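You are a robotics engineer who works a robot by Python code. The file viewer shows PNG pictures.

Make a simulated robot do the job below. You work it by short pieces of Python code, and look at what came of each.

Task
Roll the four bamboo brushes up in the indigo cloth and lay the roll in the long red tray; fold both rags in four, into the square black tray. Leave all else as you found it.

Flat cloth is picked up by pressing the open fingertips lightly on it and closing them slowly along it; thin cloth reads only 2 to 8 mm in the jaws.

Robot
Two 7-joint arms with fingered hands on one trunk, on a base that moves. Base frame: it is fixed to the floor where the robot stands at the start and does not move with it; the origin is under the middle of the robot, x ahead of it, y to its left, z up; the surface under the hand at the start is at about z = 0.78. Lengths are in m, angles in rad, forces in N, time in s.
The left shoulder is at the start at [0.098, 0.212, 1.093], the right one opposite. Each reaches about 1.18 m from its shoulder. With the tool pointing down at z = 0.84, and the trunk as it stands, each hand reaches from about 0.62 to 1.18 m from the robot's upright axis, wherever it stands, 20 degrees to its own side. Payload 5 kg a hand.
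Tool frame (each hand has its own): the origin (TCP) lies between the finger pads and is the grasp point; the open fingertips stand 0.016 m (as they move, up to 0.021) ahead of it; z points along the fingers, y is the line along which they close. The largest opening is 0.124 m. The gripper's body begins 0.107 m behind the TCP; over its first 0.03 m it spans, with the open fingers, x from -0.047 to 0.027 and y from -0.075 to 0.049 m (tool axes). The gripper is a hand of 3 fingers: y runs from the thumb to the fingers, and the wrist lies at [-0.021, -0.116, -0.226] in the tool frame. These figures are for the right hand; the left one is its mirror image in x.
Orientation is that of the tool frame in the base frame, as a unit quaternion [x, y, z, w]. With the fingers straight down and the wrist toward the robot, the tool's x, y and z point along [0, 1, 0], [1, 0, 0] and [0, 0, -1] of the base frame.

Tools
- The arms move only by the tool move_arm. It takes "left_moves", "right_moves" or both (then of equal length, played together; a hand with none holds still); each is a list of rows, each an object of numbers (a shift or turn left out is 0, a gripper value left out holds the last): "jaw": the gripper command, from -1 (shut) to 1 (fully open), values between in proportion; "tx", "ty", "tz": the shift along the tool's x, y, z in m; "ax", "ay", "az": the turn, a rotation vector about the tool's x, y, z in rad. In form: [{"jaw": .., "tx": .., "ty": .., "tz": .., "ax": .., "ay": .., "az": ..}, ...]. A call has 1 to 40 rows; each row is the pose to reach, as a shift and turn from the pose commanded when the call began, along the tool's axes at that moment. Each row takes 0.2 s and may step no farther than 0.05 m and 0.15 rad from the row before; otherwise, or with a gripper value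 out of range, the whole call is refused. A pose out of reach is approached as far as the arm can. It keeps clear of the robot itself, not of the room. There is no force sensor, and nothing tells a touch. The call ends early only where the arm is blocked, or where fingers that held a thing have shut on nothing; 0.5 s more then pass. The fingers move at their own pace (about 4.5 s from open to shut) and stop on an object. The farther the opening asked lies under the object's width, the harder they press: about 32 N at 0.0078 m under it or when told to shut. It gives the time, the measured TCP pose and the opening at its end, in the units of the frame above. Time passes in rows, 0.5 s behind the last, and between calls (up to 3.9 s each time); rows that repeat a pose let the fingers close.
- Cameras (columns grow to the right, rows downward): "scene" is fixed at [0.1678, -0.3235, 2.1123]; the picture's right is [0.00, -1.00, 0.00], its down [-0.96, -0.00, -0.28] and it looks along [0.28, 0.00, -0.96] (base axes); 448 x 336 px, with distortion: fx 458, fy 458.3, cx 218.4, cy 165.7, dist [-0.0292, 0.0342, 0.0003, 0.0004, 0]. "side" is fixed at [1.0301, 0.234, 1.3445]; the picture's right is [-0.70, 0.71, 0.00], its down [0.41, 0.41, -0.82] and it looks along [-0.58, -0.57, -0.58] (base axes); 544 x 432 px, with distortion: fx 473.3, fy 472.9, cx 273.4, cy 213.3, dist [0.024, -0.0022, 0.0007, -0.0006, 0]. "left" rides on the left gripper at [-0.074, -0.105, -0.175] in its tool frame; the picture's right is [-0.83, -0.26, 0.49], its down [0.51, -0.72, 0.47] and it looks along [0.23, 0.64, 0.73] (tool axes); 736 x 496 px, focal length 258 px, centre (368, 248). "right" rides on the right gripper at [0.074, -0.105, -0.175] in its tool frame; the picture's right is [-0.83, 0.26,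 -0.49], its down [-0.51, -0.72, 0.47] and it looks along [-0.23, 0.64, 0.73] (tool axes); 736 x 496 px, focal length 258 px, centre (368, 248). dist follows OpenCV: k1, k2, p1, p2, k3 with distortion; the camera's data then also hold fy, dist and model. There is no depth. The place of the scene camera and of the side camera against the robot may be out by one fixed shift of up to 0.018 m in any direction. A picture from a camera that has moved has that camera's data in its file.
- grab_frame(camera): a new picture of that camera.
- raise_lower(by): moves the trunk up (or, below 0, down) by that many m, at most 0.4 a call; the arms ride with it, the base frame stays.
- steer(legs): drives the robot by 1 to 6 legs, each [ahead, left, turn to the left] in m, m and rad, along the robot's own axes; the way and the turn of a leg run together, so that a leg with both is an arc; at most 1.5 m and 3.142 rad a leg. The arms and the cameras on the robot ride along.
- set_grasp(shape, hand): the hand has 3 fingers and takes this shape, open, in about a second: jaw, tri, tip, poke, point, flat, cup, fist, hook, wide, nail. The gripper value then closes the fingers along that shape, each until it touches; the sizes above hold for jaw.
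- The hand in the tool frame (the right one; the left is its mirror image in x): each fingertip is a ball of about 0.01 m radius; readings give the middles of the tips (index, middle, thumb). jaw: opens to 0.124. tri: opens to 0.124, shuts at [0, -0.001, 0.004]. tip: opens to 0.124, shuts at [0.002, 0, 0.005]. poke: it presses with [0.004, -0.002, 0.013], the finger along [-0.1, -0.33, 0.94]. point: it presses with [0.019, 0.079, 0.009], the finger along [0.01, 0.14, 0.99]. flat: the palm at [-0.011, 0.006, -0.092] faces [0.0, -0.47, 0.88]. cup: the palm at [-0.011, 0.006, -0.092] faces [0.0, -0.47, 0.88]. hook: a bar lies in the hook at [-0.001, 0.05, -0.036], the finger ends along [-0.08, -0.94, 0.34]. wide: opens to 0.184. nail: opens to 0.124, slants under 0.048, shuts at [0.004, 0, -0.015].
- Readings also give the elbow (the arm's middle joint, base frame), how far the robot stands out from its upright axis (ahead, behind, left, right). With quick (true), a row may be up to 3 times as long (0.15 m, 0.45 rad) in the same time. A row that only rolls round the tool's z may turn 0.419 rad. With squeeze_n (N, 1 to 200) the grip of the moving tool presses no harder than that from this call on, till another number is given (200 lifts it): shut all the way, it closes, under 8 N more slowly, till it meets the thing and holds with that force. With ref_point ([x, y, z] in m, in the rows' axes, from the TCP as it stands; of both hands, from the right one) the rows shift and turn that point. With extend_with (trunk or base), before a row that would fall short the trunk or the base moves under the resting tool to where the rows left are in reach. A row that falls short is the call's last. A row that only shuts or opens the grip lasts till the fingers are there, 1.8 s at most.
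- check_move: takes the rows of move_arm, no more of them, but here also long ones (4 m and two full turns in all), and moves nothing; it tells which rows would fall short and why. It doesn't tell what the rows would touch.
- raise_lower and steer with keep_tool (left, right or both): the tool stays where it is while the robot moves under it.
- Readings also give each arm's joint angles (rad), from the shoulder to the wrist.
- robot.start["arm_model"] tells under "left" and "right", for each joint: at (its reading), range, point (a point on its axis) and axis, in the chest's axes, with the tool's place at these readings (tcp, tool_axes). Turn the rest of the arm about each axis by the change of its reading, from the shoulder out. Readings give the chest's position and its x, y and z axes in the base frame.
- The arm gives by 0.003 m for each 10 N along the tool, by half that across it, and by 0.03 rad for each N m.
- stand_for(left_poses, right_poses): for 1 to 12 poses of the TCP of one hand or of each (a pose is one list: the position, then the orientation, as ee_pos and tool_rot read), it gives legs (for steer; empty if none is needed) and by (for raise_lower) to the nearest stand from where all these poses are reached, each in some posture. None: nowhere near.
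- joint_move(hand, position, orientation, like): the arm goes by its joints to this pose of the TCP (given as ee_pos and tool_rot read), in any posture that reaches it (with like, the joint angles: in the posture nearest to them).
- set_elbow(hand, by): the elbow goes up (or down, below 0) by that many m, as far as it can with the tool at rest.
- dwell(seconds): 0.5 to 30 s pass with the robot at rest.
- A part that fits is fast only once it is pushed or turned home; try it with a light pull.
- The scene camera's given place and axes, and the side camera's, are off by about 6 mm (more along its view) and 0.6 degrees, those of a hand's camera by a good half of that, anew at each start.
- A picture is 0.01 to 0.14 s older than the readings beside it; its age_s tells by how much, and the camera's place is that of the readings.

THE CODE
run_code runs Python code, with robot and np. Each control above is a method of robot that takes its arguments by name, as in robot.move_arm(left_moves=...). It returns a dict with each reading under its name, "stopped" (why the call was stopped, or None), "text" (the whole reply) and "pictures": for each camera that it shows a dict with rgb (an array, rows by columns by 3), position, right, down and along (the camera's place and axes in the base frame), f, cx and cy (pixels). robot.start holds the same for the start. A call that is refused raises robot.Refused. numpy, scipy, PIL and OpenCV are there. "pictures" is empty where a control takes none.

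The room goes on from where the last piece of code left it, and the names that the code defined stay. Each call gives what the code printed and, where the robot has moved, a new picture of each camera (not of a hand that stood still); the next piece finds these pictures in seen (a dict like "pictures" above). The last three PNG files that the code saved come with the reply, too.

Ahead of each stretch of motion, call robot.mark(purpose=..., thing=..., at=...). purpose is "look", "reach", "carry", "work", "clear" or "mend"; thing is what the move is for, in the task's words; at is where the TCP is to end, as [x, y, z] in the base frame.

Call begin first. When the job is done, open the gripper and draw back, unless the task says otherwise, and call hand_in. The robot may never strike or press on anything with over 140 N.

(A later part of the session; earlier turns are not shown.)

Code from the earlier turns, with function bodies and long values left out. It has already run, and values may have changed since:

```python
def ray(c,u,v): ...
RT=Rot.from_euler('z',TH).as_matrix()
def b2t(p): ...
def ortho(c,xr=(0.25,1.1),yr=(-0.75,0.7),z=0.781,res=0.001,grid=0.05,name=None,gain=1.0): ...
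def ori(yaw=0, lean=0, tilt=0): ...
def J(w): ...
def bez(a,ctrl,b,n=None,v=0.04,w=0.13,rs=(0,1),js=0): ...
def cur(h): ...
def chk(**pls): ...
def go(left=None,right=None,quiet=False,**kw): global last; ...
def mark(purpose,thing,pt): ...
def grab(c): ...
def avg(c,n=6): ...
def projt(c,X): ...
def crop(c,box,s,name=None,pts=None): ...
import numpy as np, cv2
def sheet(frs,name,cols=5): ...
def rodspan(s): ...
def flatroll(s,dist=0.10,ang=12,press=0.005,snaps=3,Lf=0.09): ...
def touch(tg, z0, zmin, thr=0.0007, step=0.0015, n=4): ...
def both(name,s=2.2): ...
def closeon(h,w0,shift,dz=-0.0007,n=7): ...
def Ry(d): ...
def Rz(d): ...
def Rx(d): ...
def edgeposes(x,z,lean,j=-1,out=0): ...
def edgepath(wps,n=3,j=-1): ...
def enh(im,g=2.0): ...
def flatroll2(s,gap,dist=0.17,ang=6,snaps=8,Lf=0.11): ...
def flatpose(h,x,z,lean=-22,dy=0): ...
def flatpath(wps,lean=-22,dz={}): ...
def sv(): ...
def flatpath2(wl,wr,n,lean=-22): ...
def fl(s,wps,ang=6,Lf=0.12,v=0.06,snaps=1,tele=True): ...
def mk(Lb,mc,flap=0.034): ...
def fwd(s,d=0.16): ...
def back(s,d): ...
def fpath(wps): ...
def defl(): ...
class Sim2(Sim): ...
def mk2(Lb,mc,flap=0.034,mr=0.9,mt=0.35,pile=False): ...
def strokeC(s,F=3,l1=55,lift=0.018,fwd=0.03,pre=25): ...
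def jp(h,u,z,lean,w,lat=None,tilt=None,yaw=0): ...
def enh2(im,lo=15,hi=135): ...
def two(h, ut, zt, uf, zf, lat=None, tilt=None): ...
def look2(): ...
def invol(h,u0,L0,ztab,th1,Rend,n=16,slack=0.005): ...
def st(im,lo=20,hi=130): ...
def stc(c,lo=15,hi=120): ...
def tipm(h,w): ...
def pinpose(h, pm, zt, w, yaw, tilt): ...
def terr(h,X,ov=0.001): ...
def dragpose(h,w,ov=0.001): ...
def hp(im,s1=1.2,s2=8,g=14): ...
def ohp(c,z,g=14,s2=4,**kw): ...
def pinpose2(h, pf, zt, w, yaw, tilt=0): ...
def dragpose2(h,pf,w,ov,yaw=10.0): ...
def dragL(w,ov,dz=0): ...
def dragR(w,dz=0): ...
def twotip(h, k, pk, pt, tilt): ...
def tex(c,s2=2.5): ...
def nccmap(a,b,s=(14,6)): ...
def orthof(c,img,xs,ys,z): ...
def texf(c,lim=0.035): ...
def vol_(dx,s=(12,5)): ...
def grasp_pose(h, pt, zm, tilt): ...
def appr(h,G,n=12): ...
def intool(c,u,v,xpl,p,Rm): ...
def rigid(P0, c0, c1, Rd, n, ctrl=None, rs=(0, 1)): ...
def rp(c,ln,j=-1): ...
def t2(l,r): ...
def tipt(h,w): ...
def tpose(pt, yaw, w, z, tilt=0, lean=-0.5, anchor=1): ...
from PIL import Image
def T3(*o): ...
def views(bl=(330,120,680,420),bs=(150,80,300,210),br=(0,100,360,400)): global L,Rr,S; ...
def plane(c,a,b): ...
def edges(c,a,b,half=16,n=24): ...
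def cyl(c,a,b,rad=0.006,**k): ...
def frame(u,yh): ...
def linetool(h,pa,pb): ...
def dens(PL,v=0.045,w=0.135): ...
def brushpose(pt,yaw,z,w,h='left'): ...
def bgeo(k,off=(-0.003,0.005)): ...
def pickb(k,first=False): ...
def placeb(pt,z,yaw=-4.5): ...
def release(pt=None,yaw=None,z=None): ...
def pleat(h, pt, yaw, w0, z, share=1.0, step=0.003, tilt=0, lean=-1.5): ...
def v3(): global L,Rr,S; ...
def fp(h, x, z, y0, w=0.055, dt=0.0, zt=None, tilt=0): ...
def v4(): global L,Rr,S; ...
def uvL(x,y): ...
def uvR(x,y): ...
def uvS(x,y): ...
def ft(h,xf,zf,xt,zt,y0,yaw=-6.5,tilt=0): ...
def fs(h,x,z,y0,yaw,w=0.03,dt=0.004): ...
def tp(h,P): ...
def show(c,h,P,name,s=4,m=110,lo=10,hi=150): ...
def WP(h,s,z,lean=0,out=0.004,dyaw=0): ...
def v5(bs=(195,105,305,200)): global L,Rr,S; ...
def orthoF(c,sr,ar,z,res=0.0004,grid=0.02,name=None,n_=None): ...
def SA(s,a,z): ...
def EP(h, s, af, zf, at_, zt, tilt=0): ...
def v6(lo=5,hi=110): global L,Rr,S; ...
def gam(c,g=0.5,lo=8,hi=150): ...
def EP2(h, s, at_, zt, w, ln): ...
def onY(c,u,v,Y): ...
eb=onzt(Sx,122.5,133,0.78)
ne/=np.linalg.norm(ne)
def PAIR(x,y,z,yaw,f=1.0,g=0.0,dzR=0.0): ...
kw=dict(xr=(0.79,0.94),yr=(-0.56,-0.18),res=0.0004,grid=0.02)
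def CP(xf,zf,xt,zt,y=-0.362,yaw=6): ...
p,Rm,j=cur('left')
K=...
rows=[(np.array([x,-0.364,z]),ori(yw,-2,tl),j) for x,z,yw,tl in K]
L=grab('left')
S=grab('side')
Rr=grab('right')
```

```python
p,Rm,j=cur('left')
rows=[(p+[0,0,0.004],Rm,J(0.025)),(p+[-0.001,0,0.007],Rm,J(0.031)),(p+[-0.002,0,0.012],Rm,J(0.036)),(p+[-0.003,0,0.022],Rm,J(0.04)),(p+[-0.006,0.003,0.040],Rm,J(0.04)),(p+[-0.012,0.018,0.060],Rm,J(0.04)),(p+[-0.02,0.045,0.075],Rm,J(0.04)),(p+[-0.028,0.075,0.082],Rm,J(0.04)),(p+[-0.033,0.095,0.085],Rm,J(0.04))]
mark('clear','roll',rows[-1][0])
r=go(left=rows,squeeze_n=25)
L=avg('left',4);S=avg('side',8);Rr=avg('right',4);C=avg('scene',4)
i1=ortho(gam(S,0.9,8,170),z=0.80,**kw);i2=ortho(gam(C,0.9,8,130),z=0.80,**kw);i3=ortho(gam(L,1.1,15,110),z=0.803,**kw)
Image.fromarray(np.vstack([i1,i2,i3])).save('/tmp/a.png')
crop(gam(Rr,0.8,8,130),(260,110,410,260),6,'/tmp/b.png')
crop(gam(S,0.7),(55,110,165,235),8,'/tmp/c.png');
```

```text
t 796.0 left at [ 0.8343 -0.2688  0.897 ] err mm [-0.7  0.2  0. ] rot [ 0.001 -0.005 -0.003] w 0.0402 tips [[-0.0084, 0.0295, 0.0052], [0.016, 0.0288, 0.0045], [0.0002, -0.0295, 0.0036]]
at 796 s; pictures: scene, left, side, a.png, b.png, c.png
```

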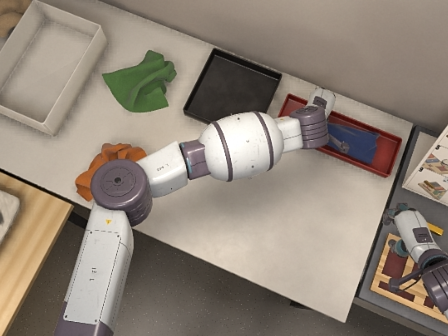

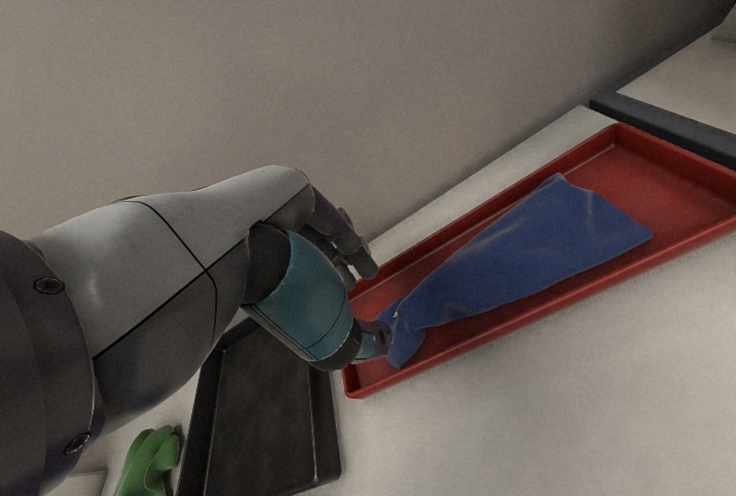

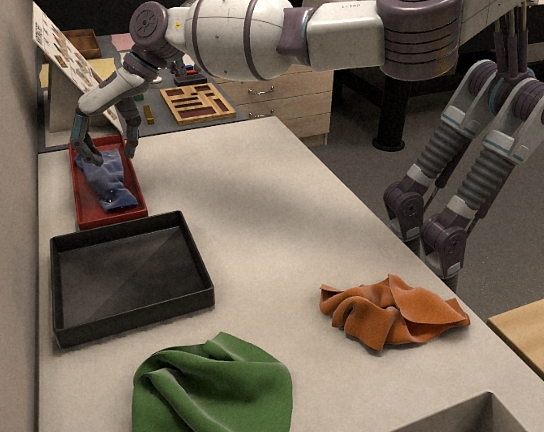

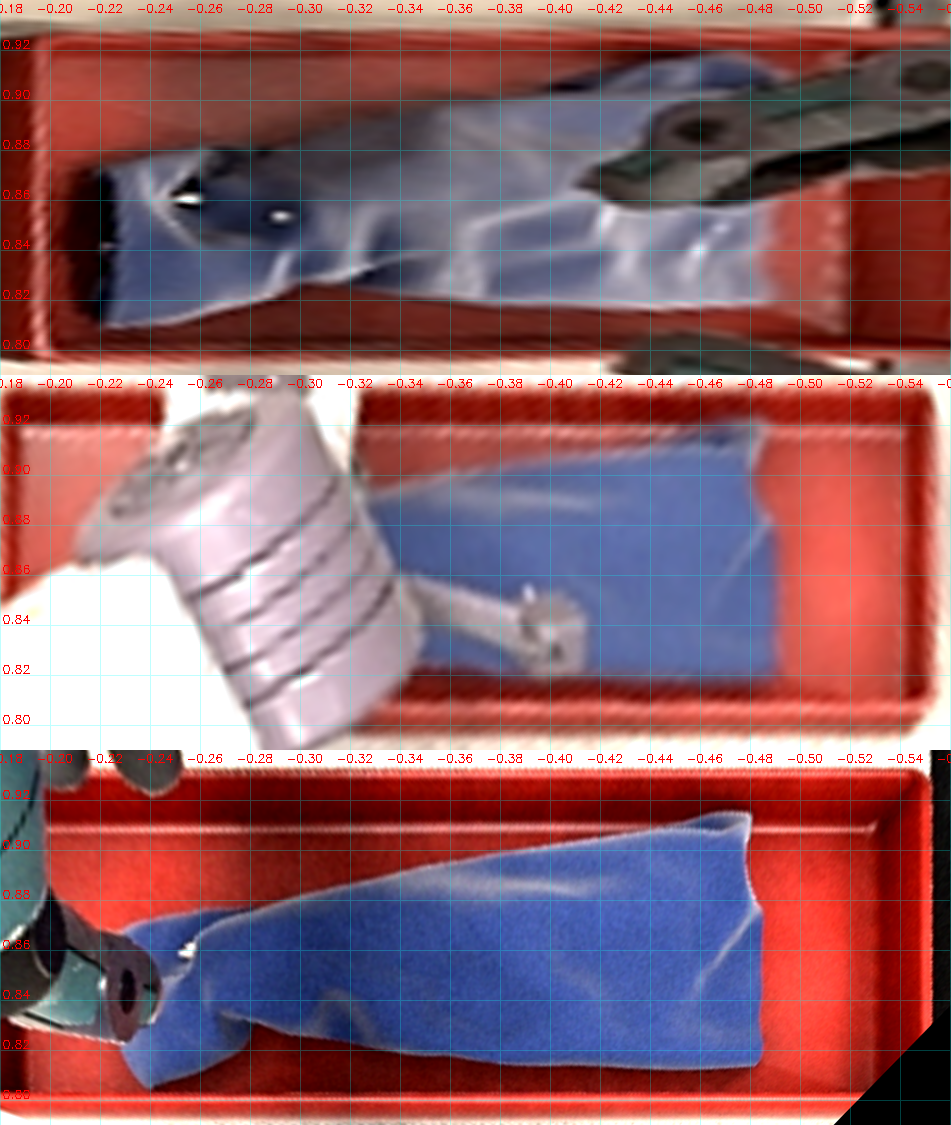

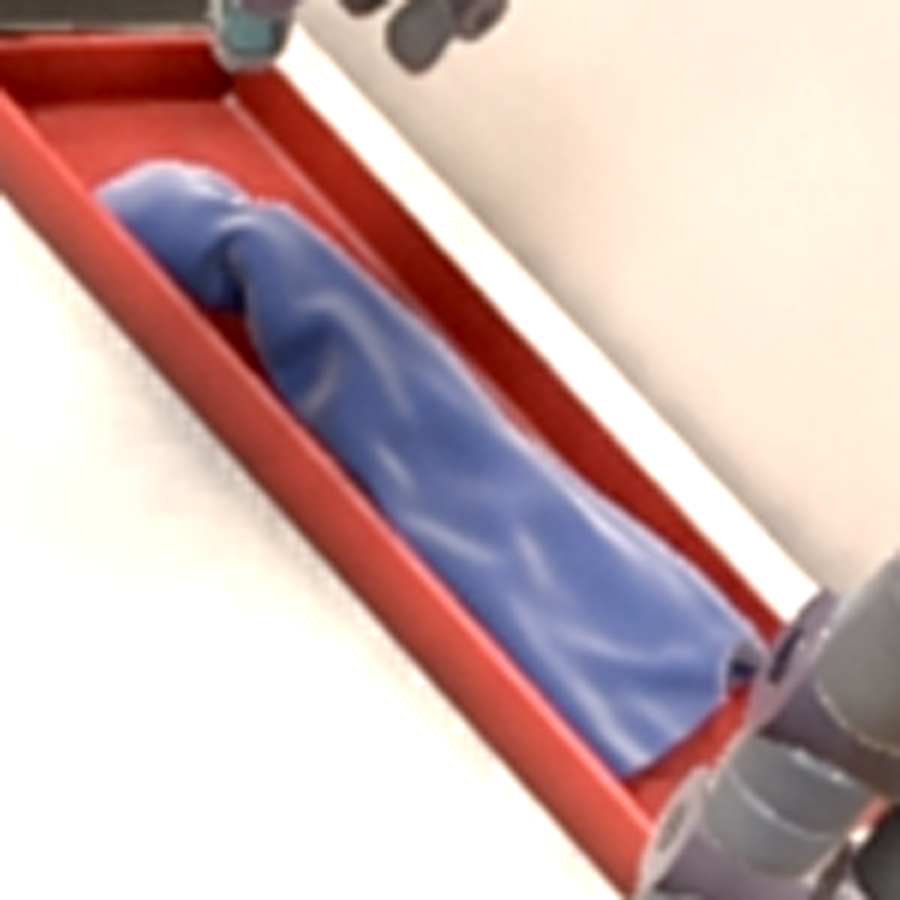

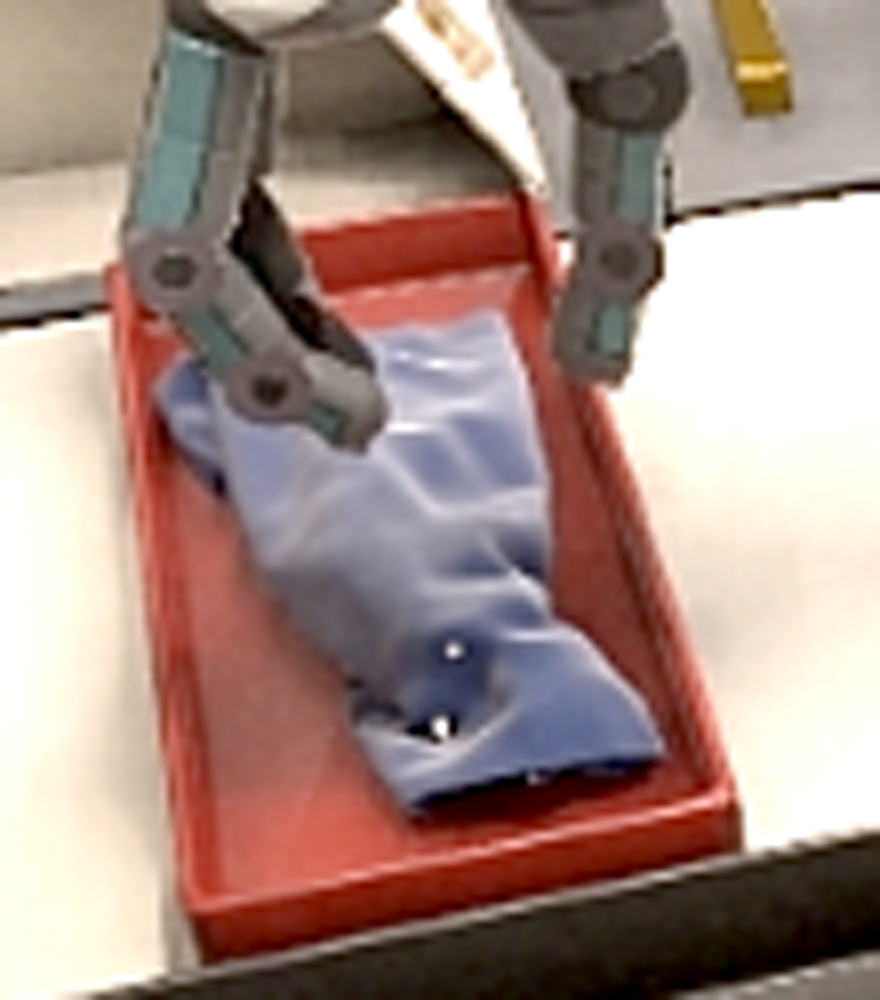

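```python
def EPr(h,pt,w,yaw,ln,tilt):
    # thumb centre at pt
    Rm=ori(yaw,ln,tilt);return (np.array(pt)-Rm@tipm(h,w)[2],Rm,J(w))
HR=EPr('right',(0.868,-0.515,0.835),0.034,82,-18,20)
a=cur('right');rows=bez(a,[np.array([0.74,-0.50,0.94])],HR,n=13)
chk(right=rows+[EPr('right',(0.889,-0.497,0.796),0.034,82,-18,20)])
p,Rm,_=EPr('right',(0.889,-0.497,0.796),0.034,82,-18,20)
for nm,o in(('wrist',[-0.021,-0.116,-0.226]),('body',[-0.047,-0.075,-0.107]),('mid',[-0.06,-0.11,-0.17])):
    q=p+Rm@np.array(o);print(nm,q.round(3),'easel dist',round((q-eb)@ne,3))
mark('mend','roll',HR[0])
r=go(right=rows)
Rr=avg('right',8)
crop(gam(Rr,0.7,6,110),(270,190,400,340),7,'/tmp/a.png')
ortho(gam(Rr,0.7,6,110),(0.79,0.94),(-0.54,-0.38),z=0.79,res=0.0002,grid=0.01,name='/tmp/b.png');print(b2t(Rr['position']))
```

```text
CHECK every row is in reach
right fingertips at the last pose, as now bent (base frame): [[0.636, -0.762, 0.809], [0.654, -0.776, 0.817], [0.614, -0.812, 0.797]]
wrist [ 0.809 -0.64   0.981] easel dist 0.084
body [ 0.884 -0.579  0.896] easel dist -0.023
mid [ 0.867 -0.63   0.946] easel dist 0.016
t 799.4 right at [ 0.87   -0.4897  0.8473] err mm [-0.3 -0.1  0.2] rot [-0.001 -0.     0.001] w 0.0325 tips [[0.0089, 0.0269, 0.0052], [-0.0154, 0.0268, 0.004], [0.0009, -0.0274, 0.0034]]
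[ 0.7228 -0.6132  0.9466]
at 799 s; pictures: scene, right, side, a.png, b.png
```

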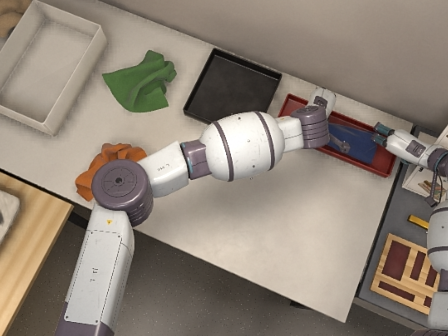

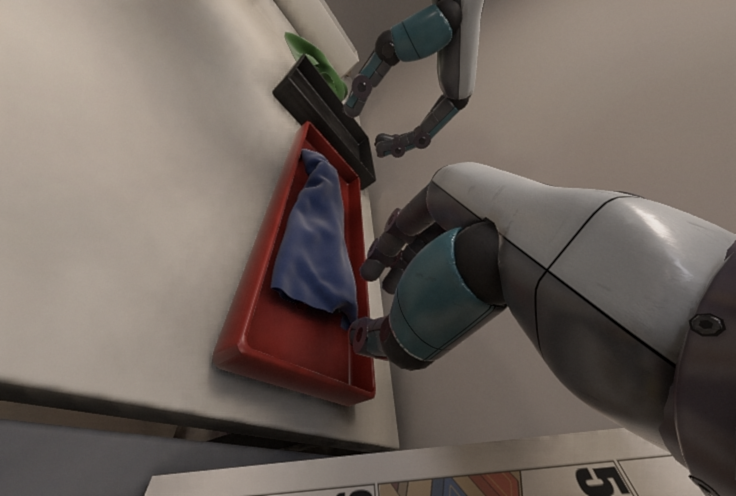

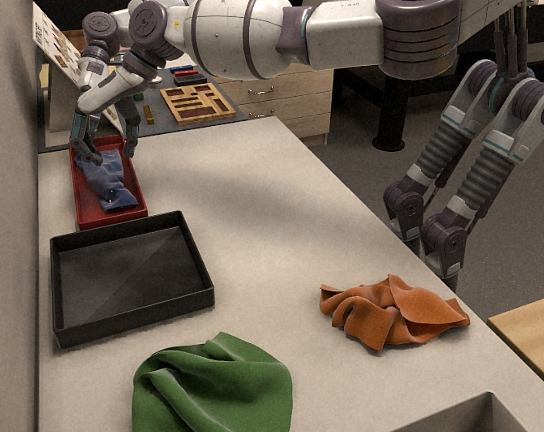

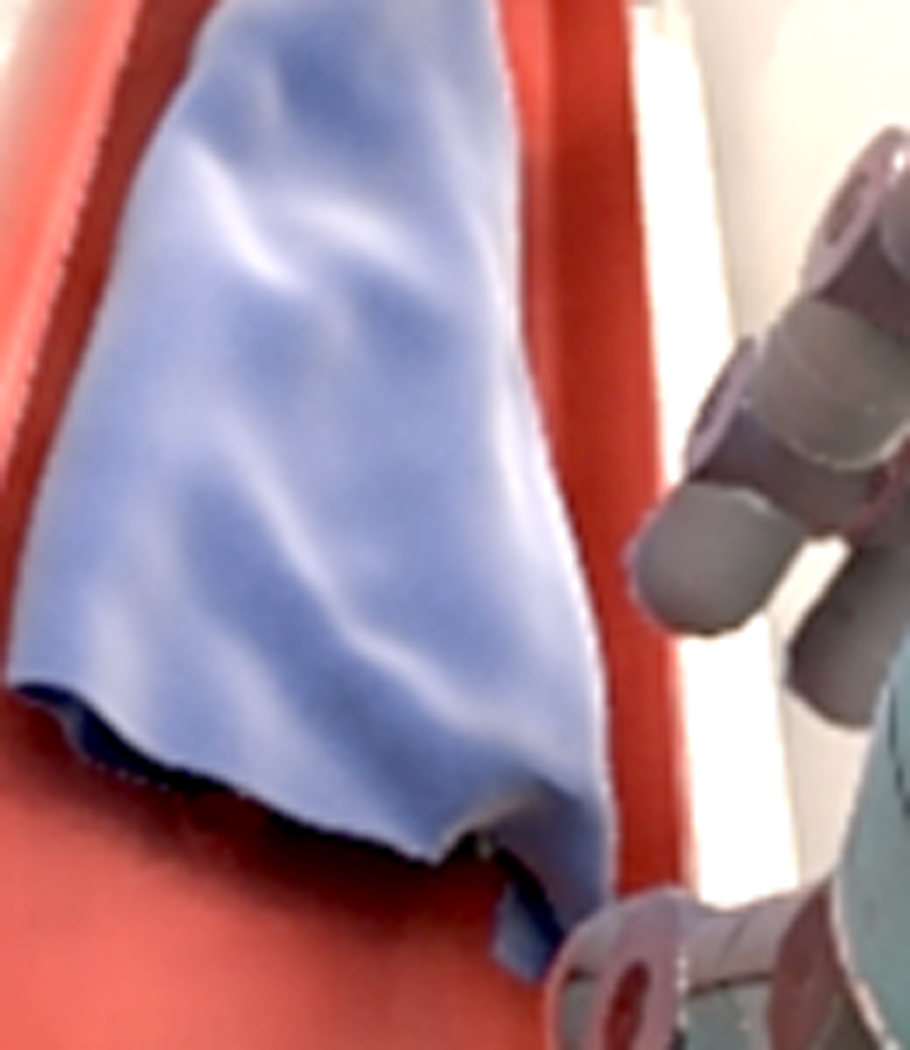

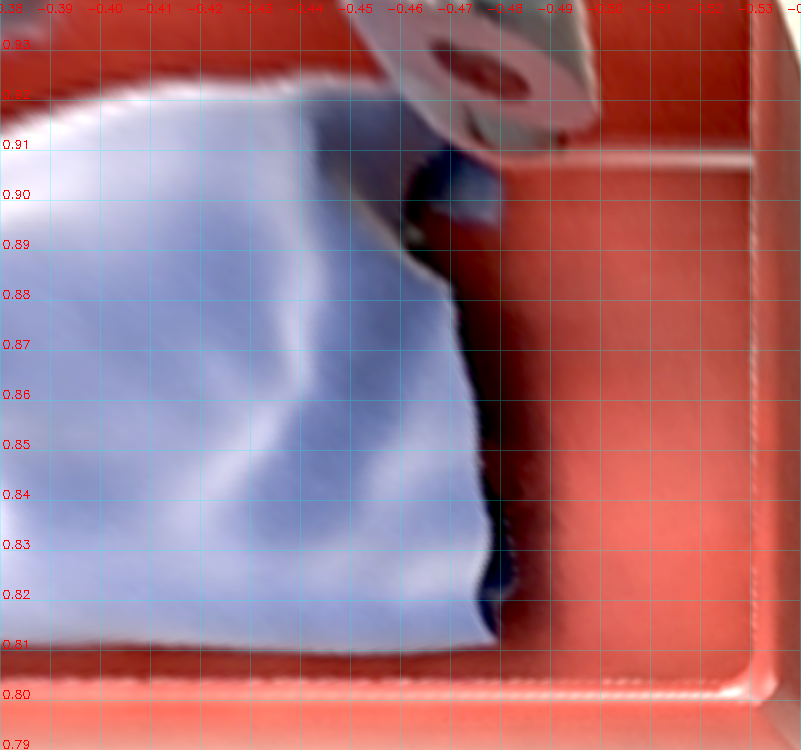

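```python
RT1=(np.array([0.62,-0.58,0.93]),ori(35,-12),J(0.034))
a=cur('right');rr_=bez(a,[a[0]+[-0.10,0,0.06]],RT1,n=11)
yy=-0.350
rows=[CP(0.899,0.845,0.816,0.843,yy),CP(0.903,0.830,0.8165,0.827,yy),CP(0.904,0.820,0.8165,0.817,yy),CP(0.9035,0.812,0.8165,0.809,yy),CP(0.9005,0.806,0.8165,0.803,yy),CP(0.897,0.802,0.8165,0.7995,yy),CP(0.893,0.8005,0.817,0.7985,yy)]
for xf,xt in[(0.889,0.818),(0.885,0.819),(0.881,0.821),(0.878,0.823),(0.875,0.825),(0.873,0.828),(0.871,0.831),(0.869,0.833),(0.867,0.835)]: rows.append(CP(xf,0.8003,xt,0.7983,yy))
rows+=[rows[-1]]*4
a=cur('left');ll=[a]*4+bez(a,[np.array([0.856,-0.345,0.90])],rows[0],n=7)+rows[1:4]
chk(left=ll,right=rr_)
mark('mend','roll',rows[-1][0])
r=go(left=ll,right=rr_,squeeze_n=25,quiet=True)
r=go(left=rows[4:],squeeze_n=4)
p,Rm,j=cur('left')
r=go(left=[(p+[0,0,dz],Rm,j) for dz in [0.003,0.008,0.015,0.023,0.031,0.039,0.046]])
L=grab('left');S=grab('side');Rr=grab('right')
crop(gam(L,0.8,8,130),(230,150,620,450),3,'/tmp/a.png')
u,v=projt(Rr,cur('left')[0])[0].astype(int);crop(gam(Rr,0.8,8,130),(u-80,max(0,v-70),u+70,v+80),6,'/tmp/b.png')
crop(gam(S,0.7),(55,100,165,225),8,'/tmp/c.png');
```

```text
CHECK every row is in reach
left fingertips at the last pose, as now bent (base frame): [[0.673, -0.681, 0.811], [0.681, -0.659, 0.812], [0.62, -0.656, 0.81]]
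right fingertips at the last pose, as now bent (base frame): [[0.36, -0.766, 0.931], [0.365, -0.789, 0.931], [0.309, -0.785, 0.921]]
t 806.0 left at [ 0.8506 -0.3508  0.805 ] err mm [-1.  -0.6  1.2] rot [-0.005  0.002 -0.002] w 0.0144 tips [[-0.0082, 0.0118, 0.0051], [0.0165, 0.0166, 0.0058], [0.0, -0.0191, 0.0038]]
t 807.9 left at [ 0.852  -0.3499  0.8501] err mm [0.4 0.4 0.3] rot [-0.003  0.001 -0.002] w 0.014 tips [[-0.0079, 0.0134, 0.0051], [0.0165, 0.0166, 0.0058], [-0.0009, -0.0194, 0.0037]]
at 809 s; pictures: scene, right, left, side, a.png, b.png, c.png
```

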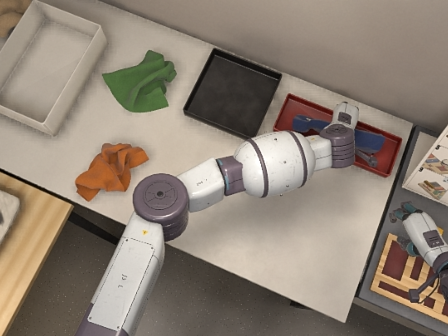

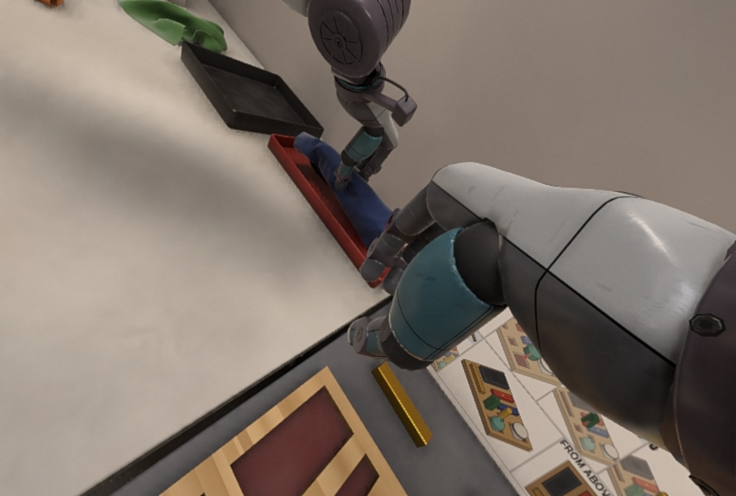

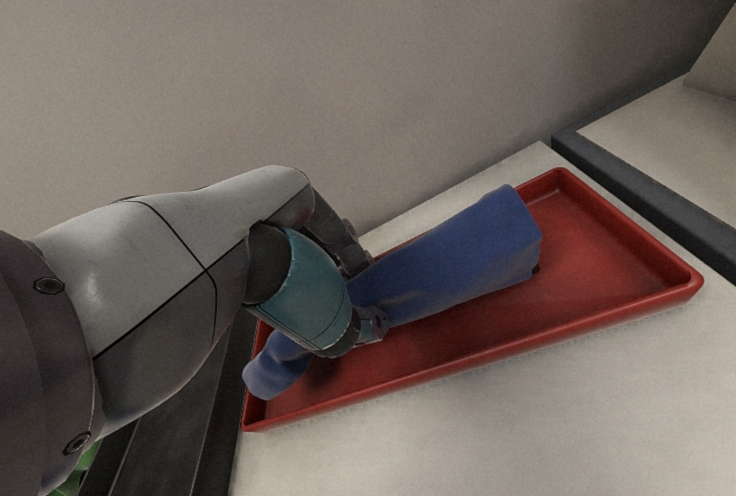

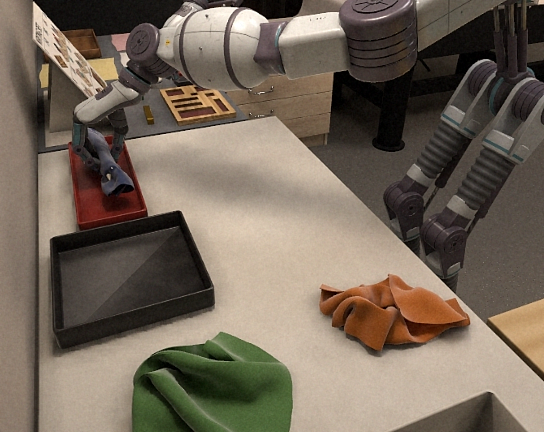

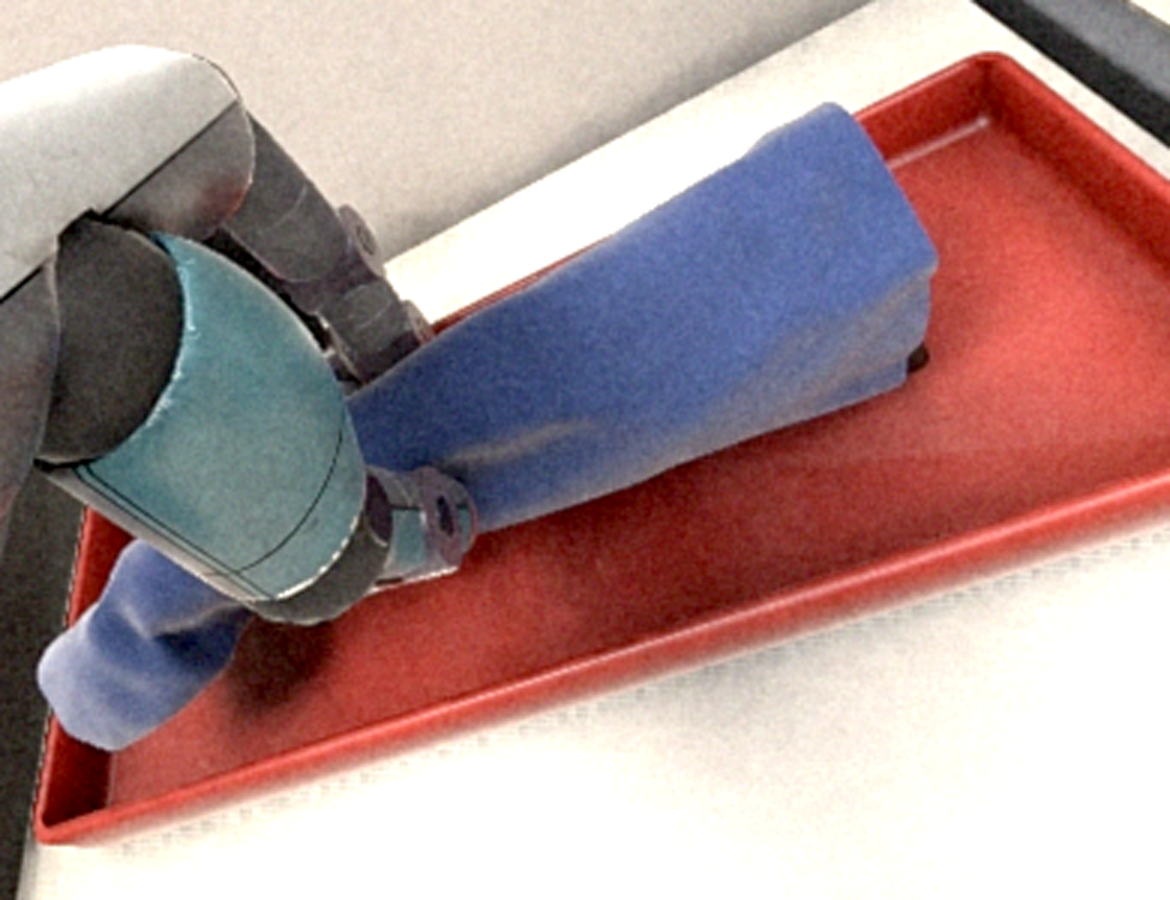

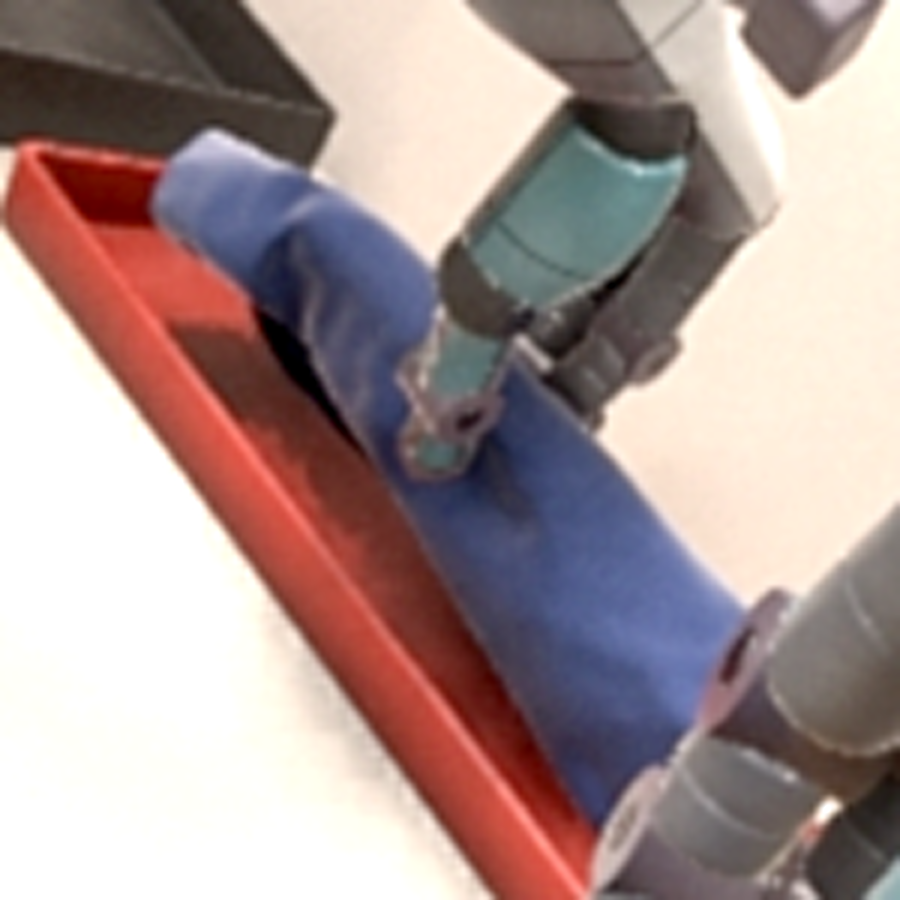

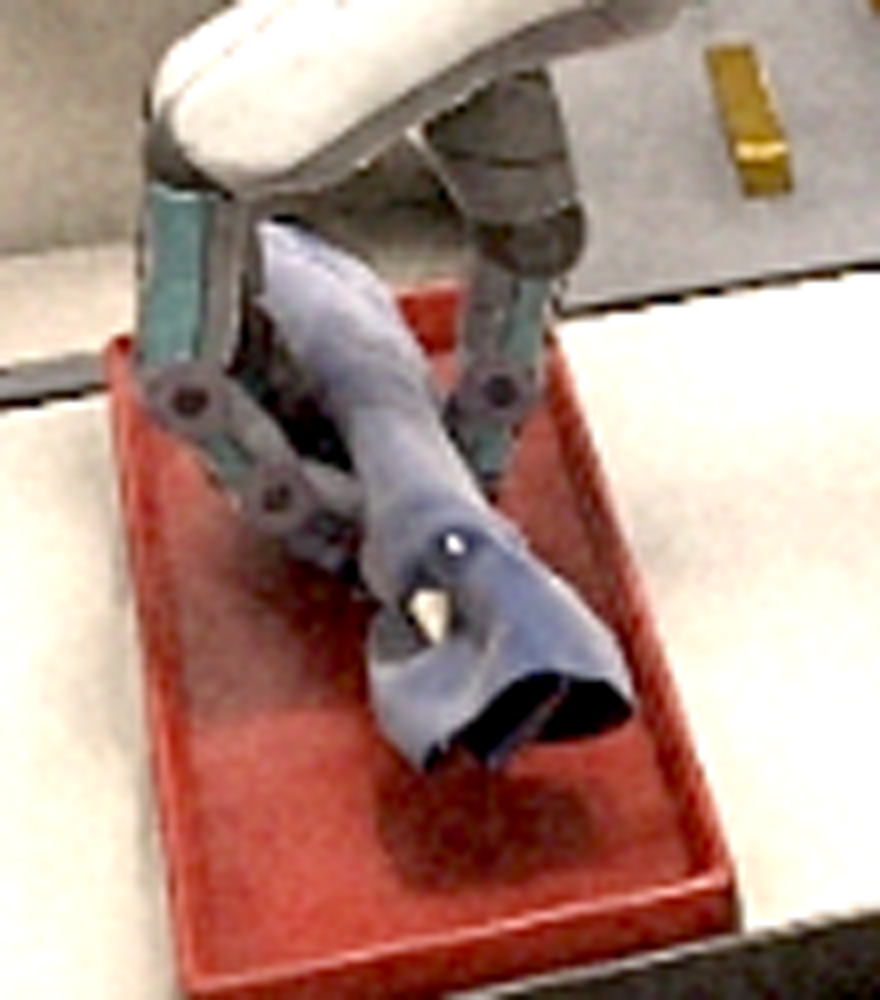

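```python
o,d=ray(L,536.7,268.3);o=b2t(o);d=RT.T@d
for X in(0.85,0.86,0.87,0.88): print((o+d*(X-o[0])/d[0]).round(3))
p,Rm,j=cur('left')
K=[(0.851,-0.350,0.855,6,4),(0.849,-0.350,0.862,5,8),(0.843,-0.349,0.869,4,10),(0.830,-0.348,0.874,3,10),(0.812,-0.346,0.876,2,10),(0.790,-0.344,0.876,1,10),(0.765,-0.342,0.875,0,10),(0.740,-0.340,0.870,0,9),(0.718,-0.338,0.863,0,8),(0.700,-0.337,0.856,0,7),(0.688,-0.336,0.851,0,6)]
rows=[(np.array([x,y,z]),ori(yw,-1,tl),j) for x,y,z,yw,tl in K]
r=go(left=rows)
L=grab('left');S=grab('side');Rr=grab('right')
crop(gam(L,0.8,8,130),(230,150,620,450),3,'/tmp/a.png')
u,v=projt(Rr,cur('left')[0])[0].astype(int);crop(gam(Rr,0.8,8,130),(u-110,max(0,v-80),u+90,v+130),5,'/tmp/b.png')
u,v=projt(S,cur('left')[0])[0].astype(int);crop(gam(S,0.7),(u-55,v-55,u+55,v+65),8,'/tmp/c.png');
```

```text
[ 0.85  -0.481  0.797]
[ 0.86  -0.485  0.777]
[ 0.87  -0.489  0.758]
[ 0.88  -0.493  0.738]
t 811.3 left at [ 0.6869 -0.336   0.851 ] err mm [-1.1 -0.   0. ] rot [-0.002 -0.003  0.005] w 0.014 tips [[-0.0079, 0.0134, 0.0051], [0.0165, 0.0166, 0.0058], [-0.0009, -0.0194, 0.0037]]
at 812 s; pictures: scene, left, side, a.png, b.png, c.png
```

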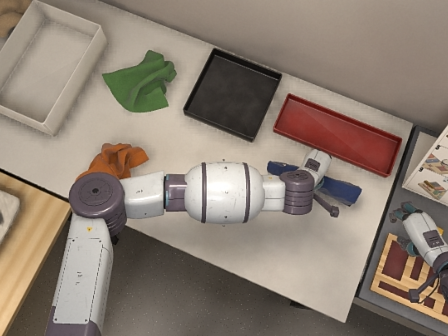

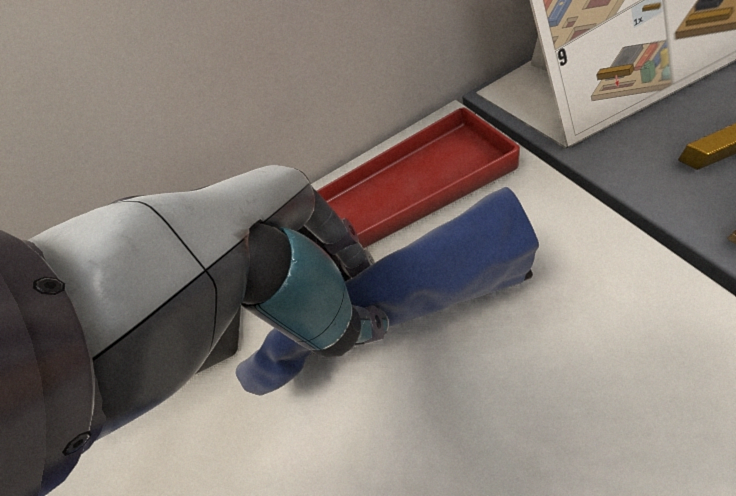

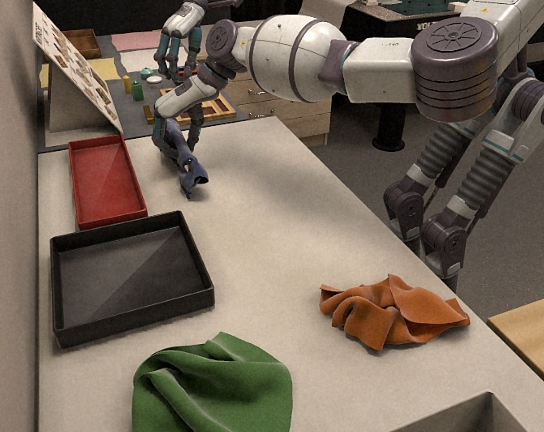

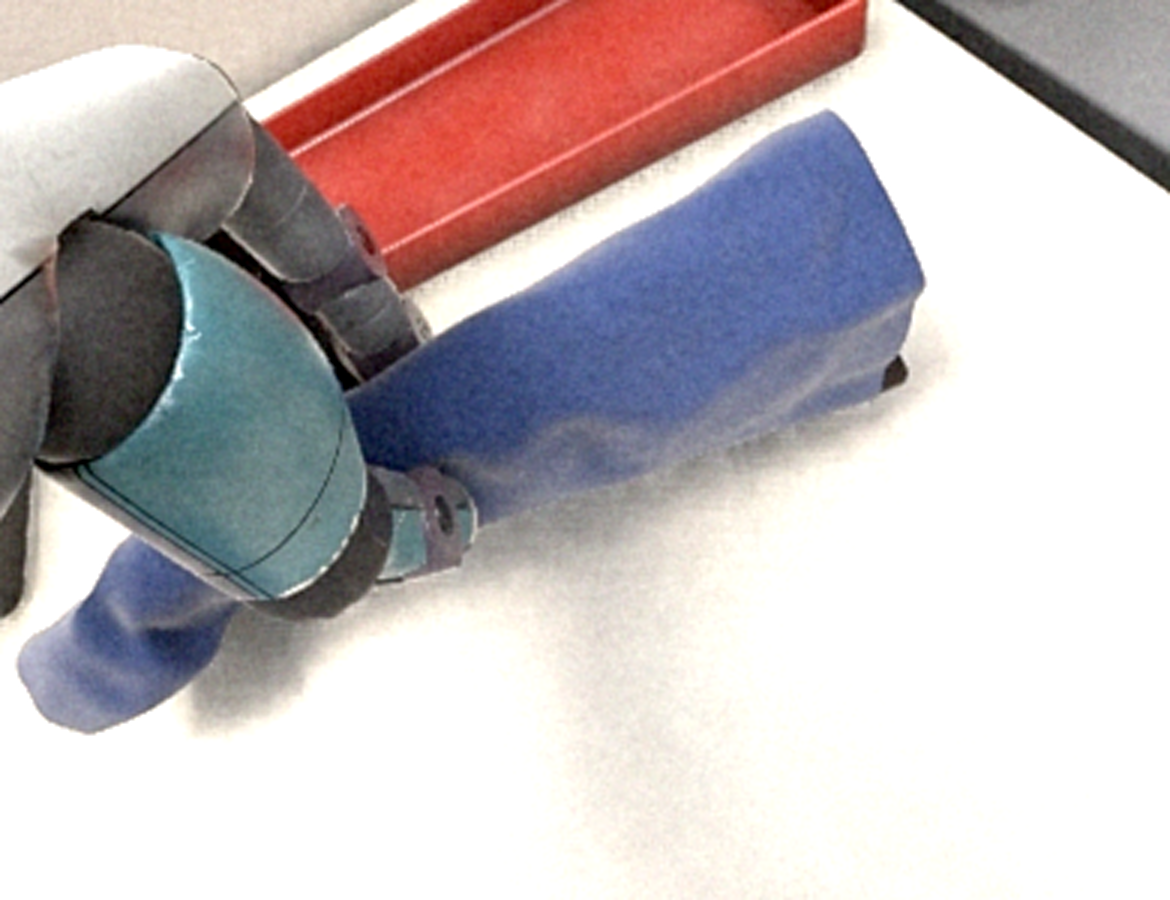

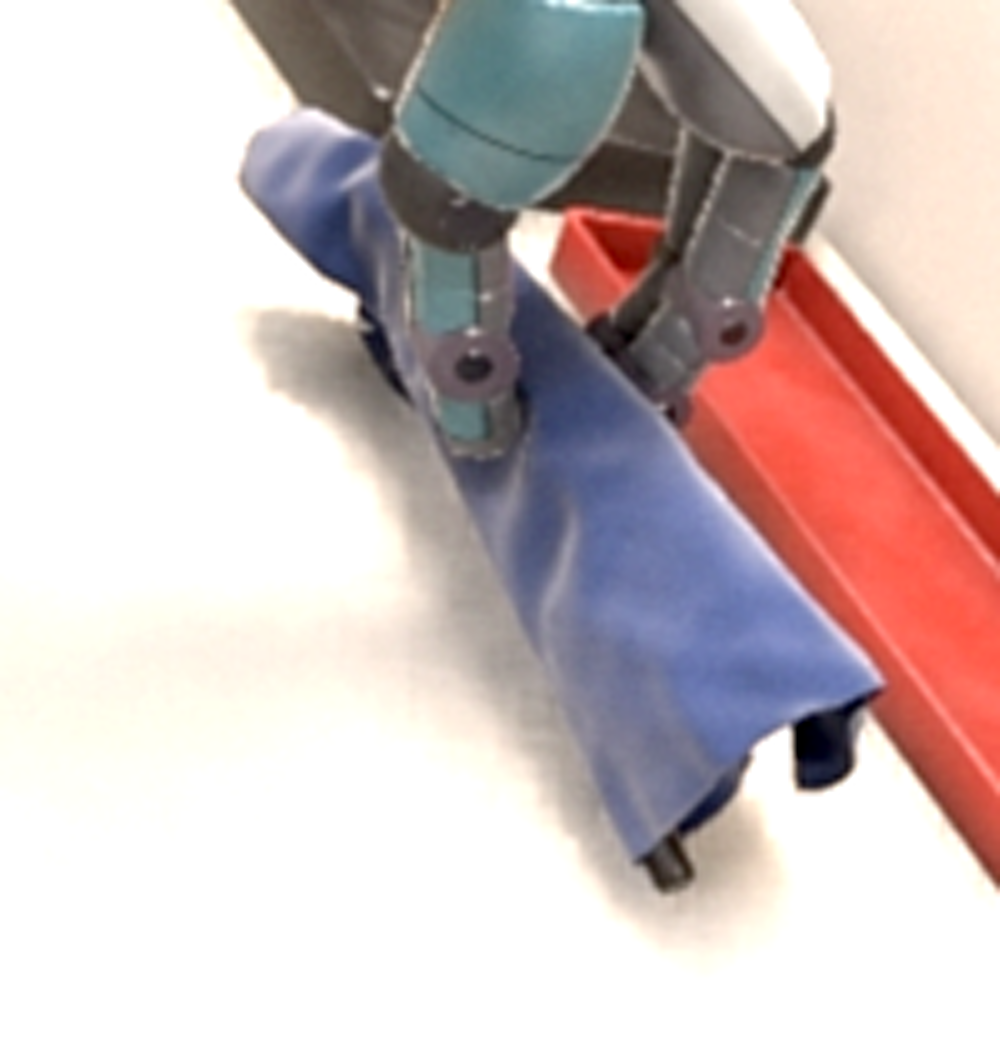

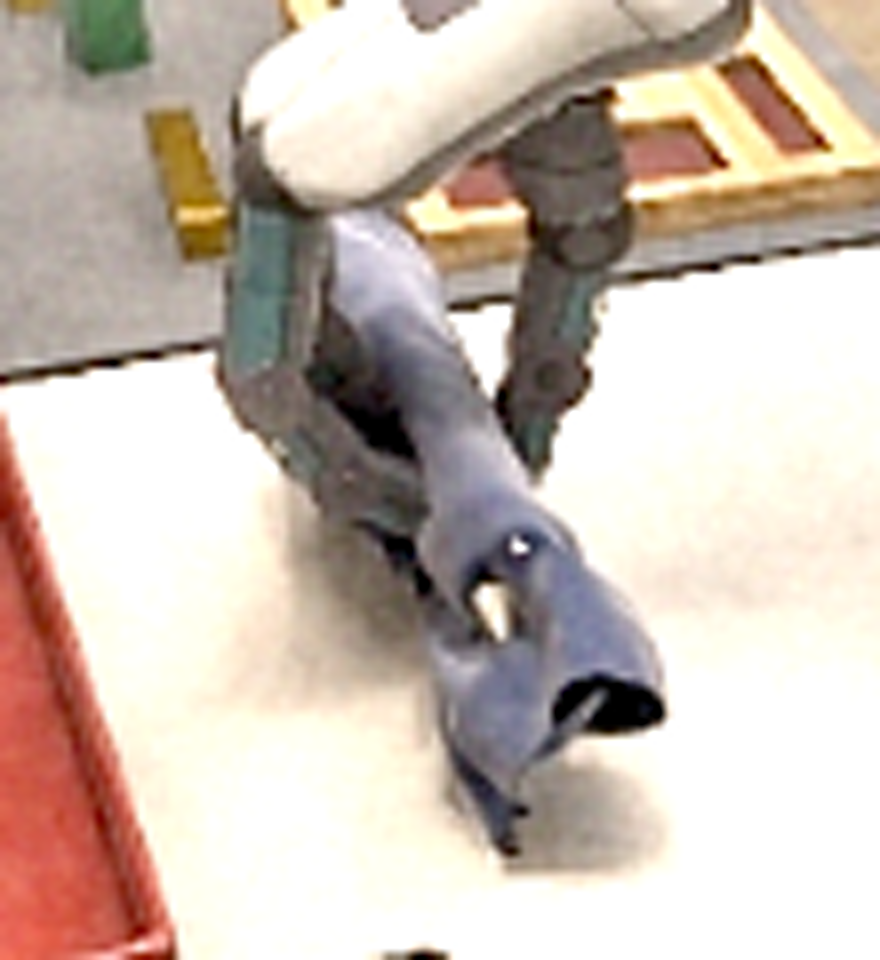

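```python
p,Rm,j=cur('left')
K=[(0.677,0.845,5),(0.666,0.838,4),(0.655,0.831,3),(0.644,0.825,2),(0.634,0.820,1),(0.625,0.817,0),(0.619,0.815,0)]
rows=[(np.array([x,-0.336,z]),ori(-1,-3,tl),j) for x,z,tl in K]
r=go(left=rows)
p,Rm,j=cur('left')
rows=[(p,Rm,J(0.02)),(p,Rm,J(0.026)),(p+[0,0,0.002],Rm,J(0.031)),(p+[0,0,0.008],Rm,J(0.035)),(p+[0,0.002,0.022],Rm,J(0.035))]
HL=(np.array([0.665,-0.195,0.875]),ori(-60,-8),J(0.035))
rows+=bez(rows[-1],[rows[-1][0]+[0,0.02,0.05]],HL,n=10)
mark('clear','roll',HL[0])
r=go(left=rows,squeeze_n=25)
L=avg('left',3);S=avg('side',6);Rr=avg('right',3);C=avg('scene',4)
kw3=dict(xr=(0.56,0.76),yr=(-0.54,-0.16),res=0.0004,grid=0.02)
i1=ortho(gam(L,0.9,8,130),z=0.795,**kw3);i2=ortho(gam(Rr,0.9,8,130),z=0.792,**kw3)
Image.fromarray(np.vstack([i1,i2])).save('/tmp/a.png')
crop(gam(Rr,0.8,8,130),(130,90,380,340),4,'/tmp/b.png')
crop(gam(S,0.7),(150,110,260,215),9,'/tmp/c.png');
```

```text
t 814.1 left at [ 0.6184 -0.3356  0.815 ] err mm [-0.6  0.4  0. ] rot [ 0.001  0.002 -0.003] w 0.014 tips [[-0.0079, 0.0134, 0.0051], [0.0165, 0.0166, 0.0058], [-0.0009, -0.0194, 0.0037]]
t 818.6 left at [ 0.6647 -0.1952  0.8755] err mm [-0.3 -0.2  0.5] rot [-0.003  0.    -0.002] w 0.0352 tips [[-0.0082, 0.0271, 0.0049], [0.0163, 0.027, 0.0053], [0.0002, -0.0275, 0.0044]]
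at 819 s; pictures: scene, left, side, a.png, b.png, c.png
```

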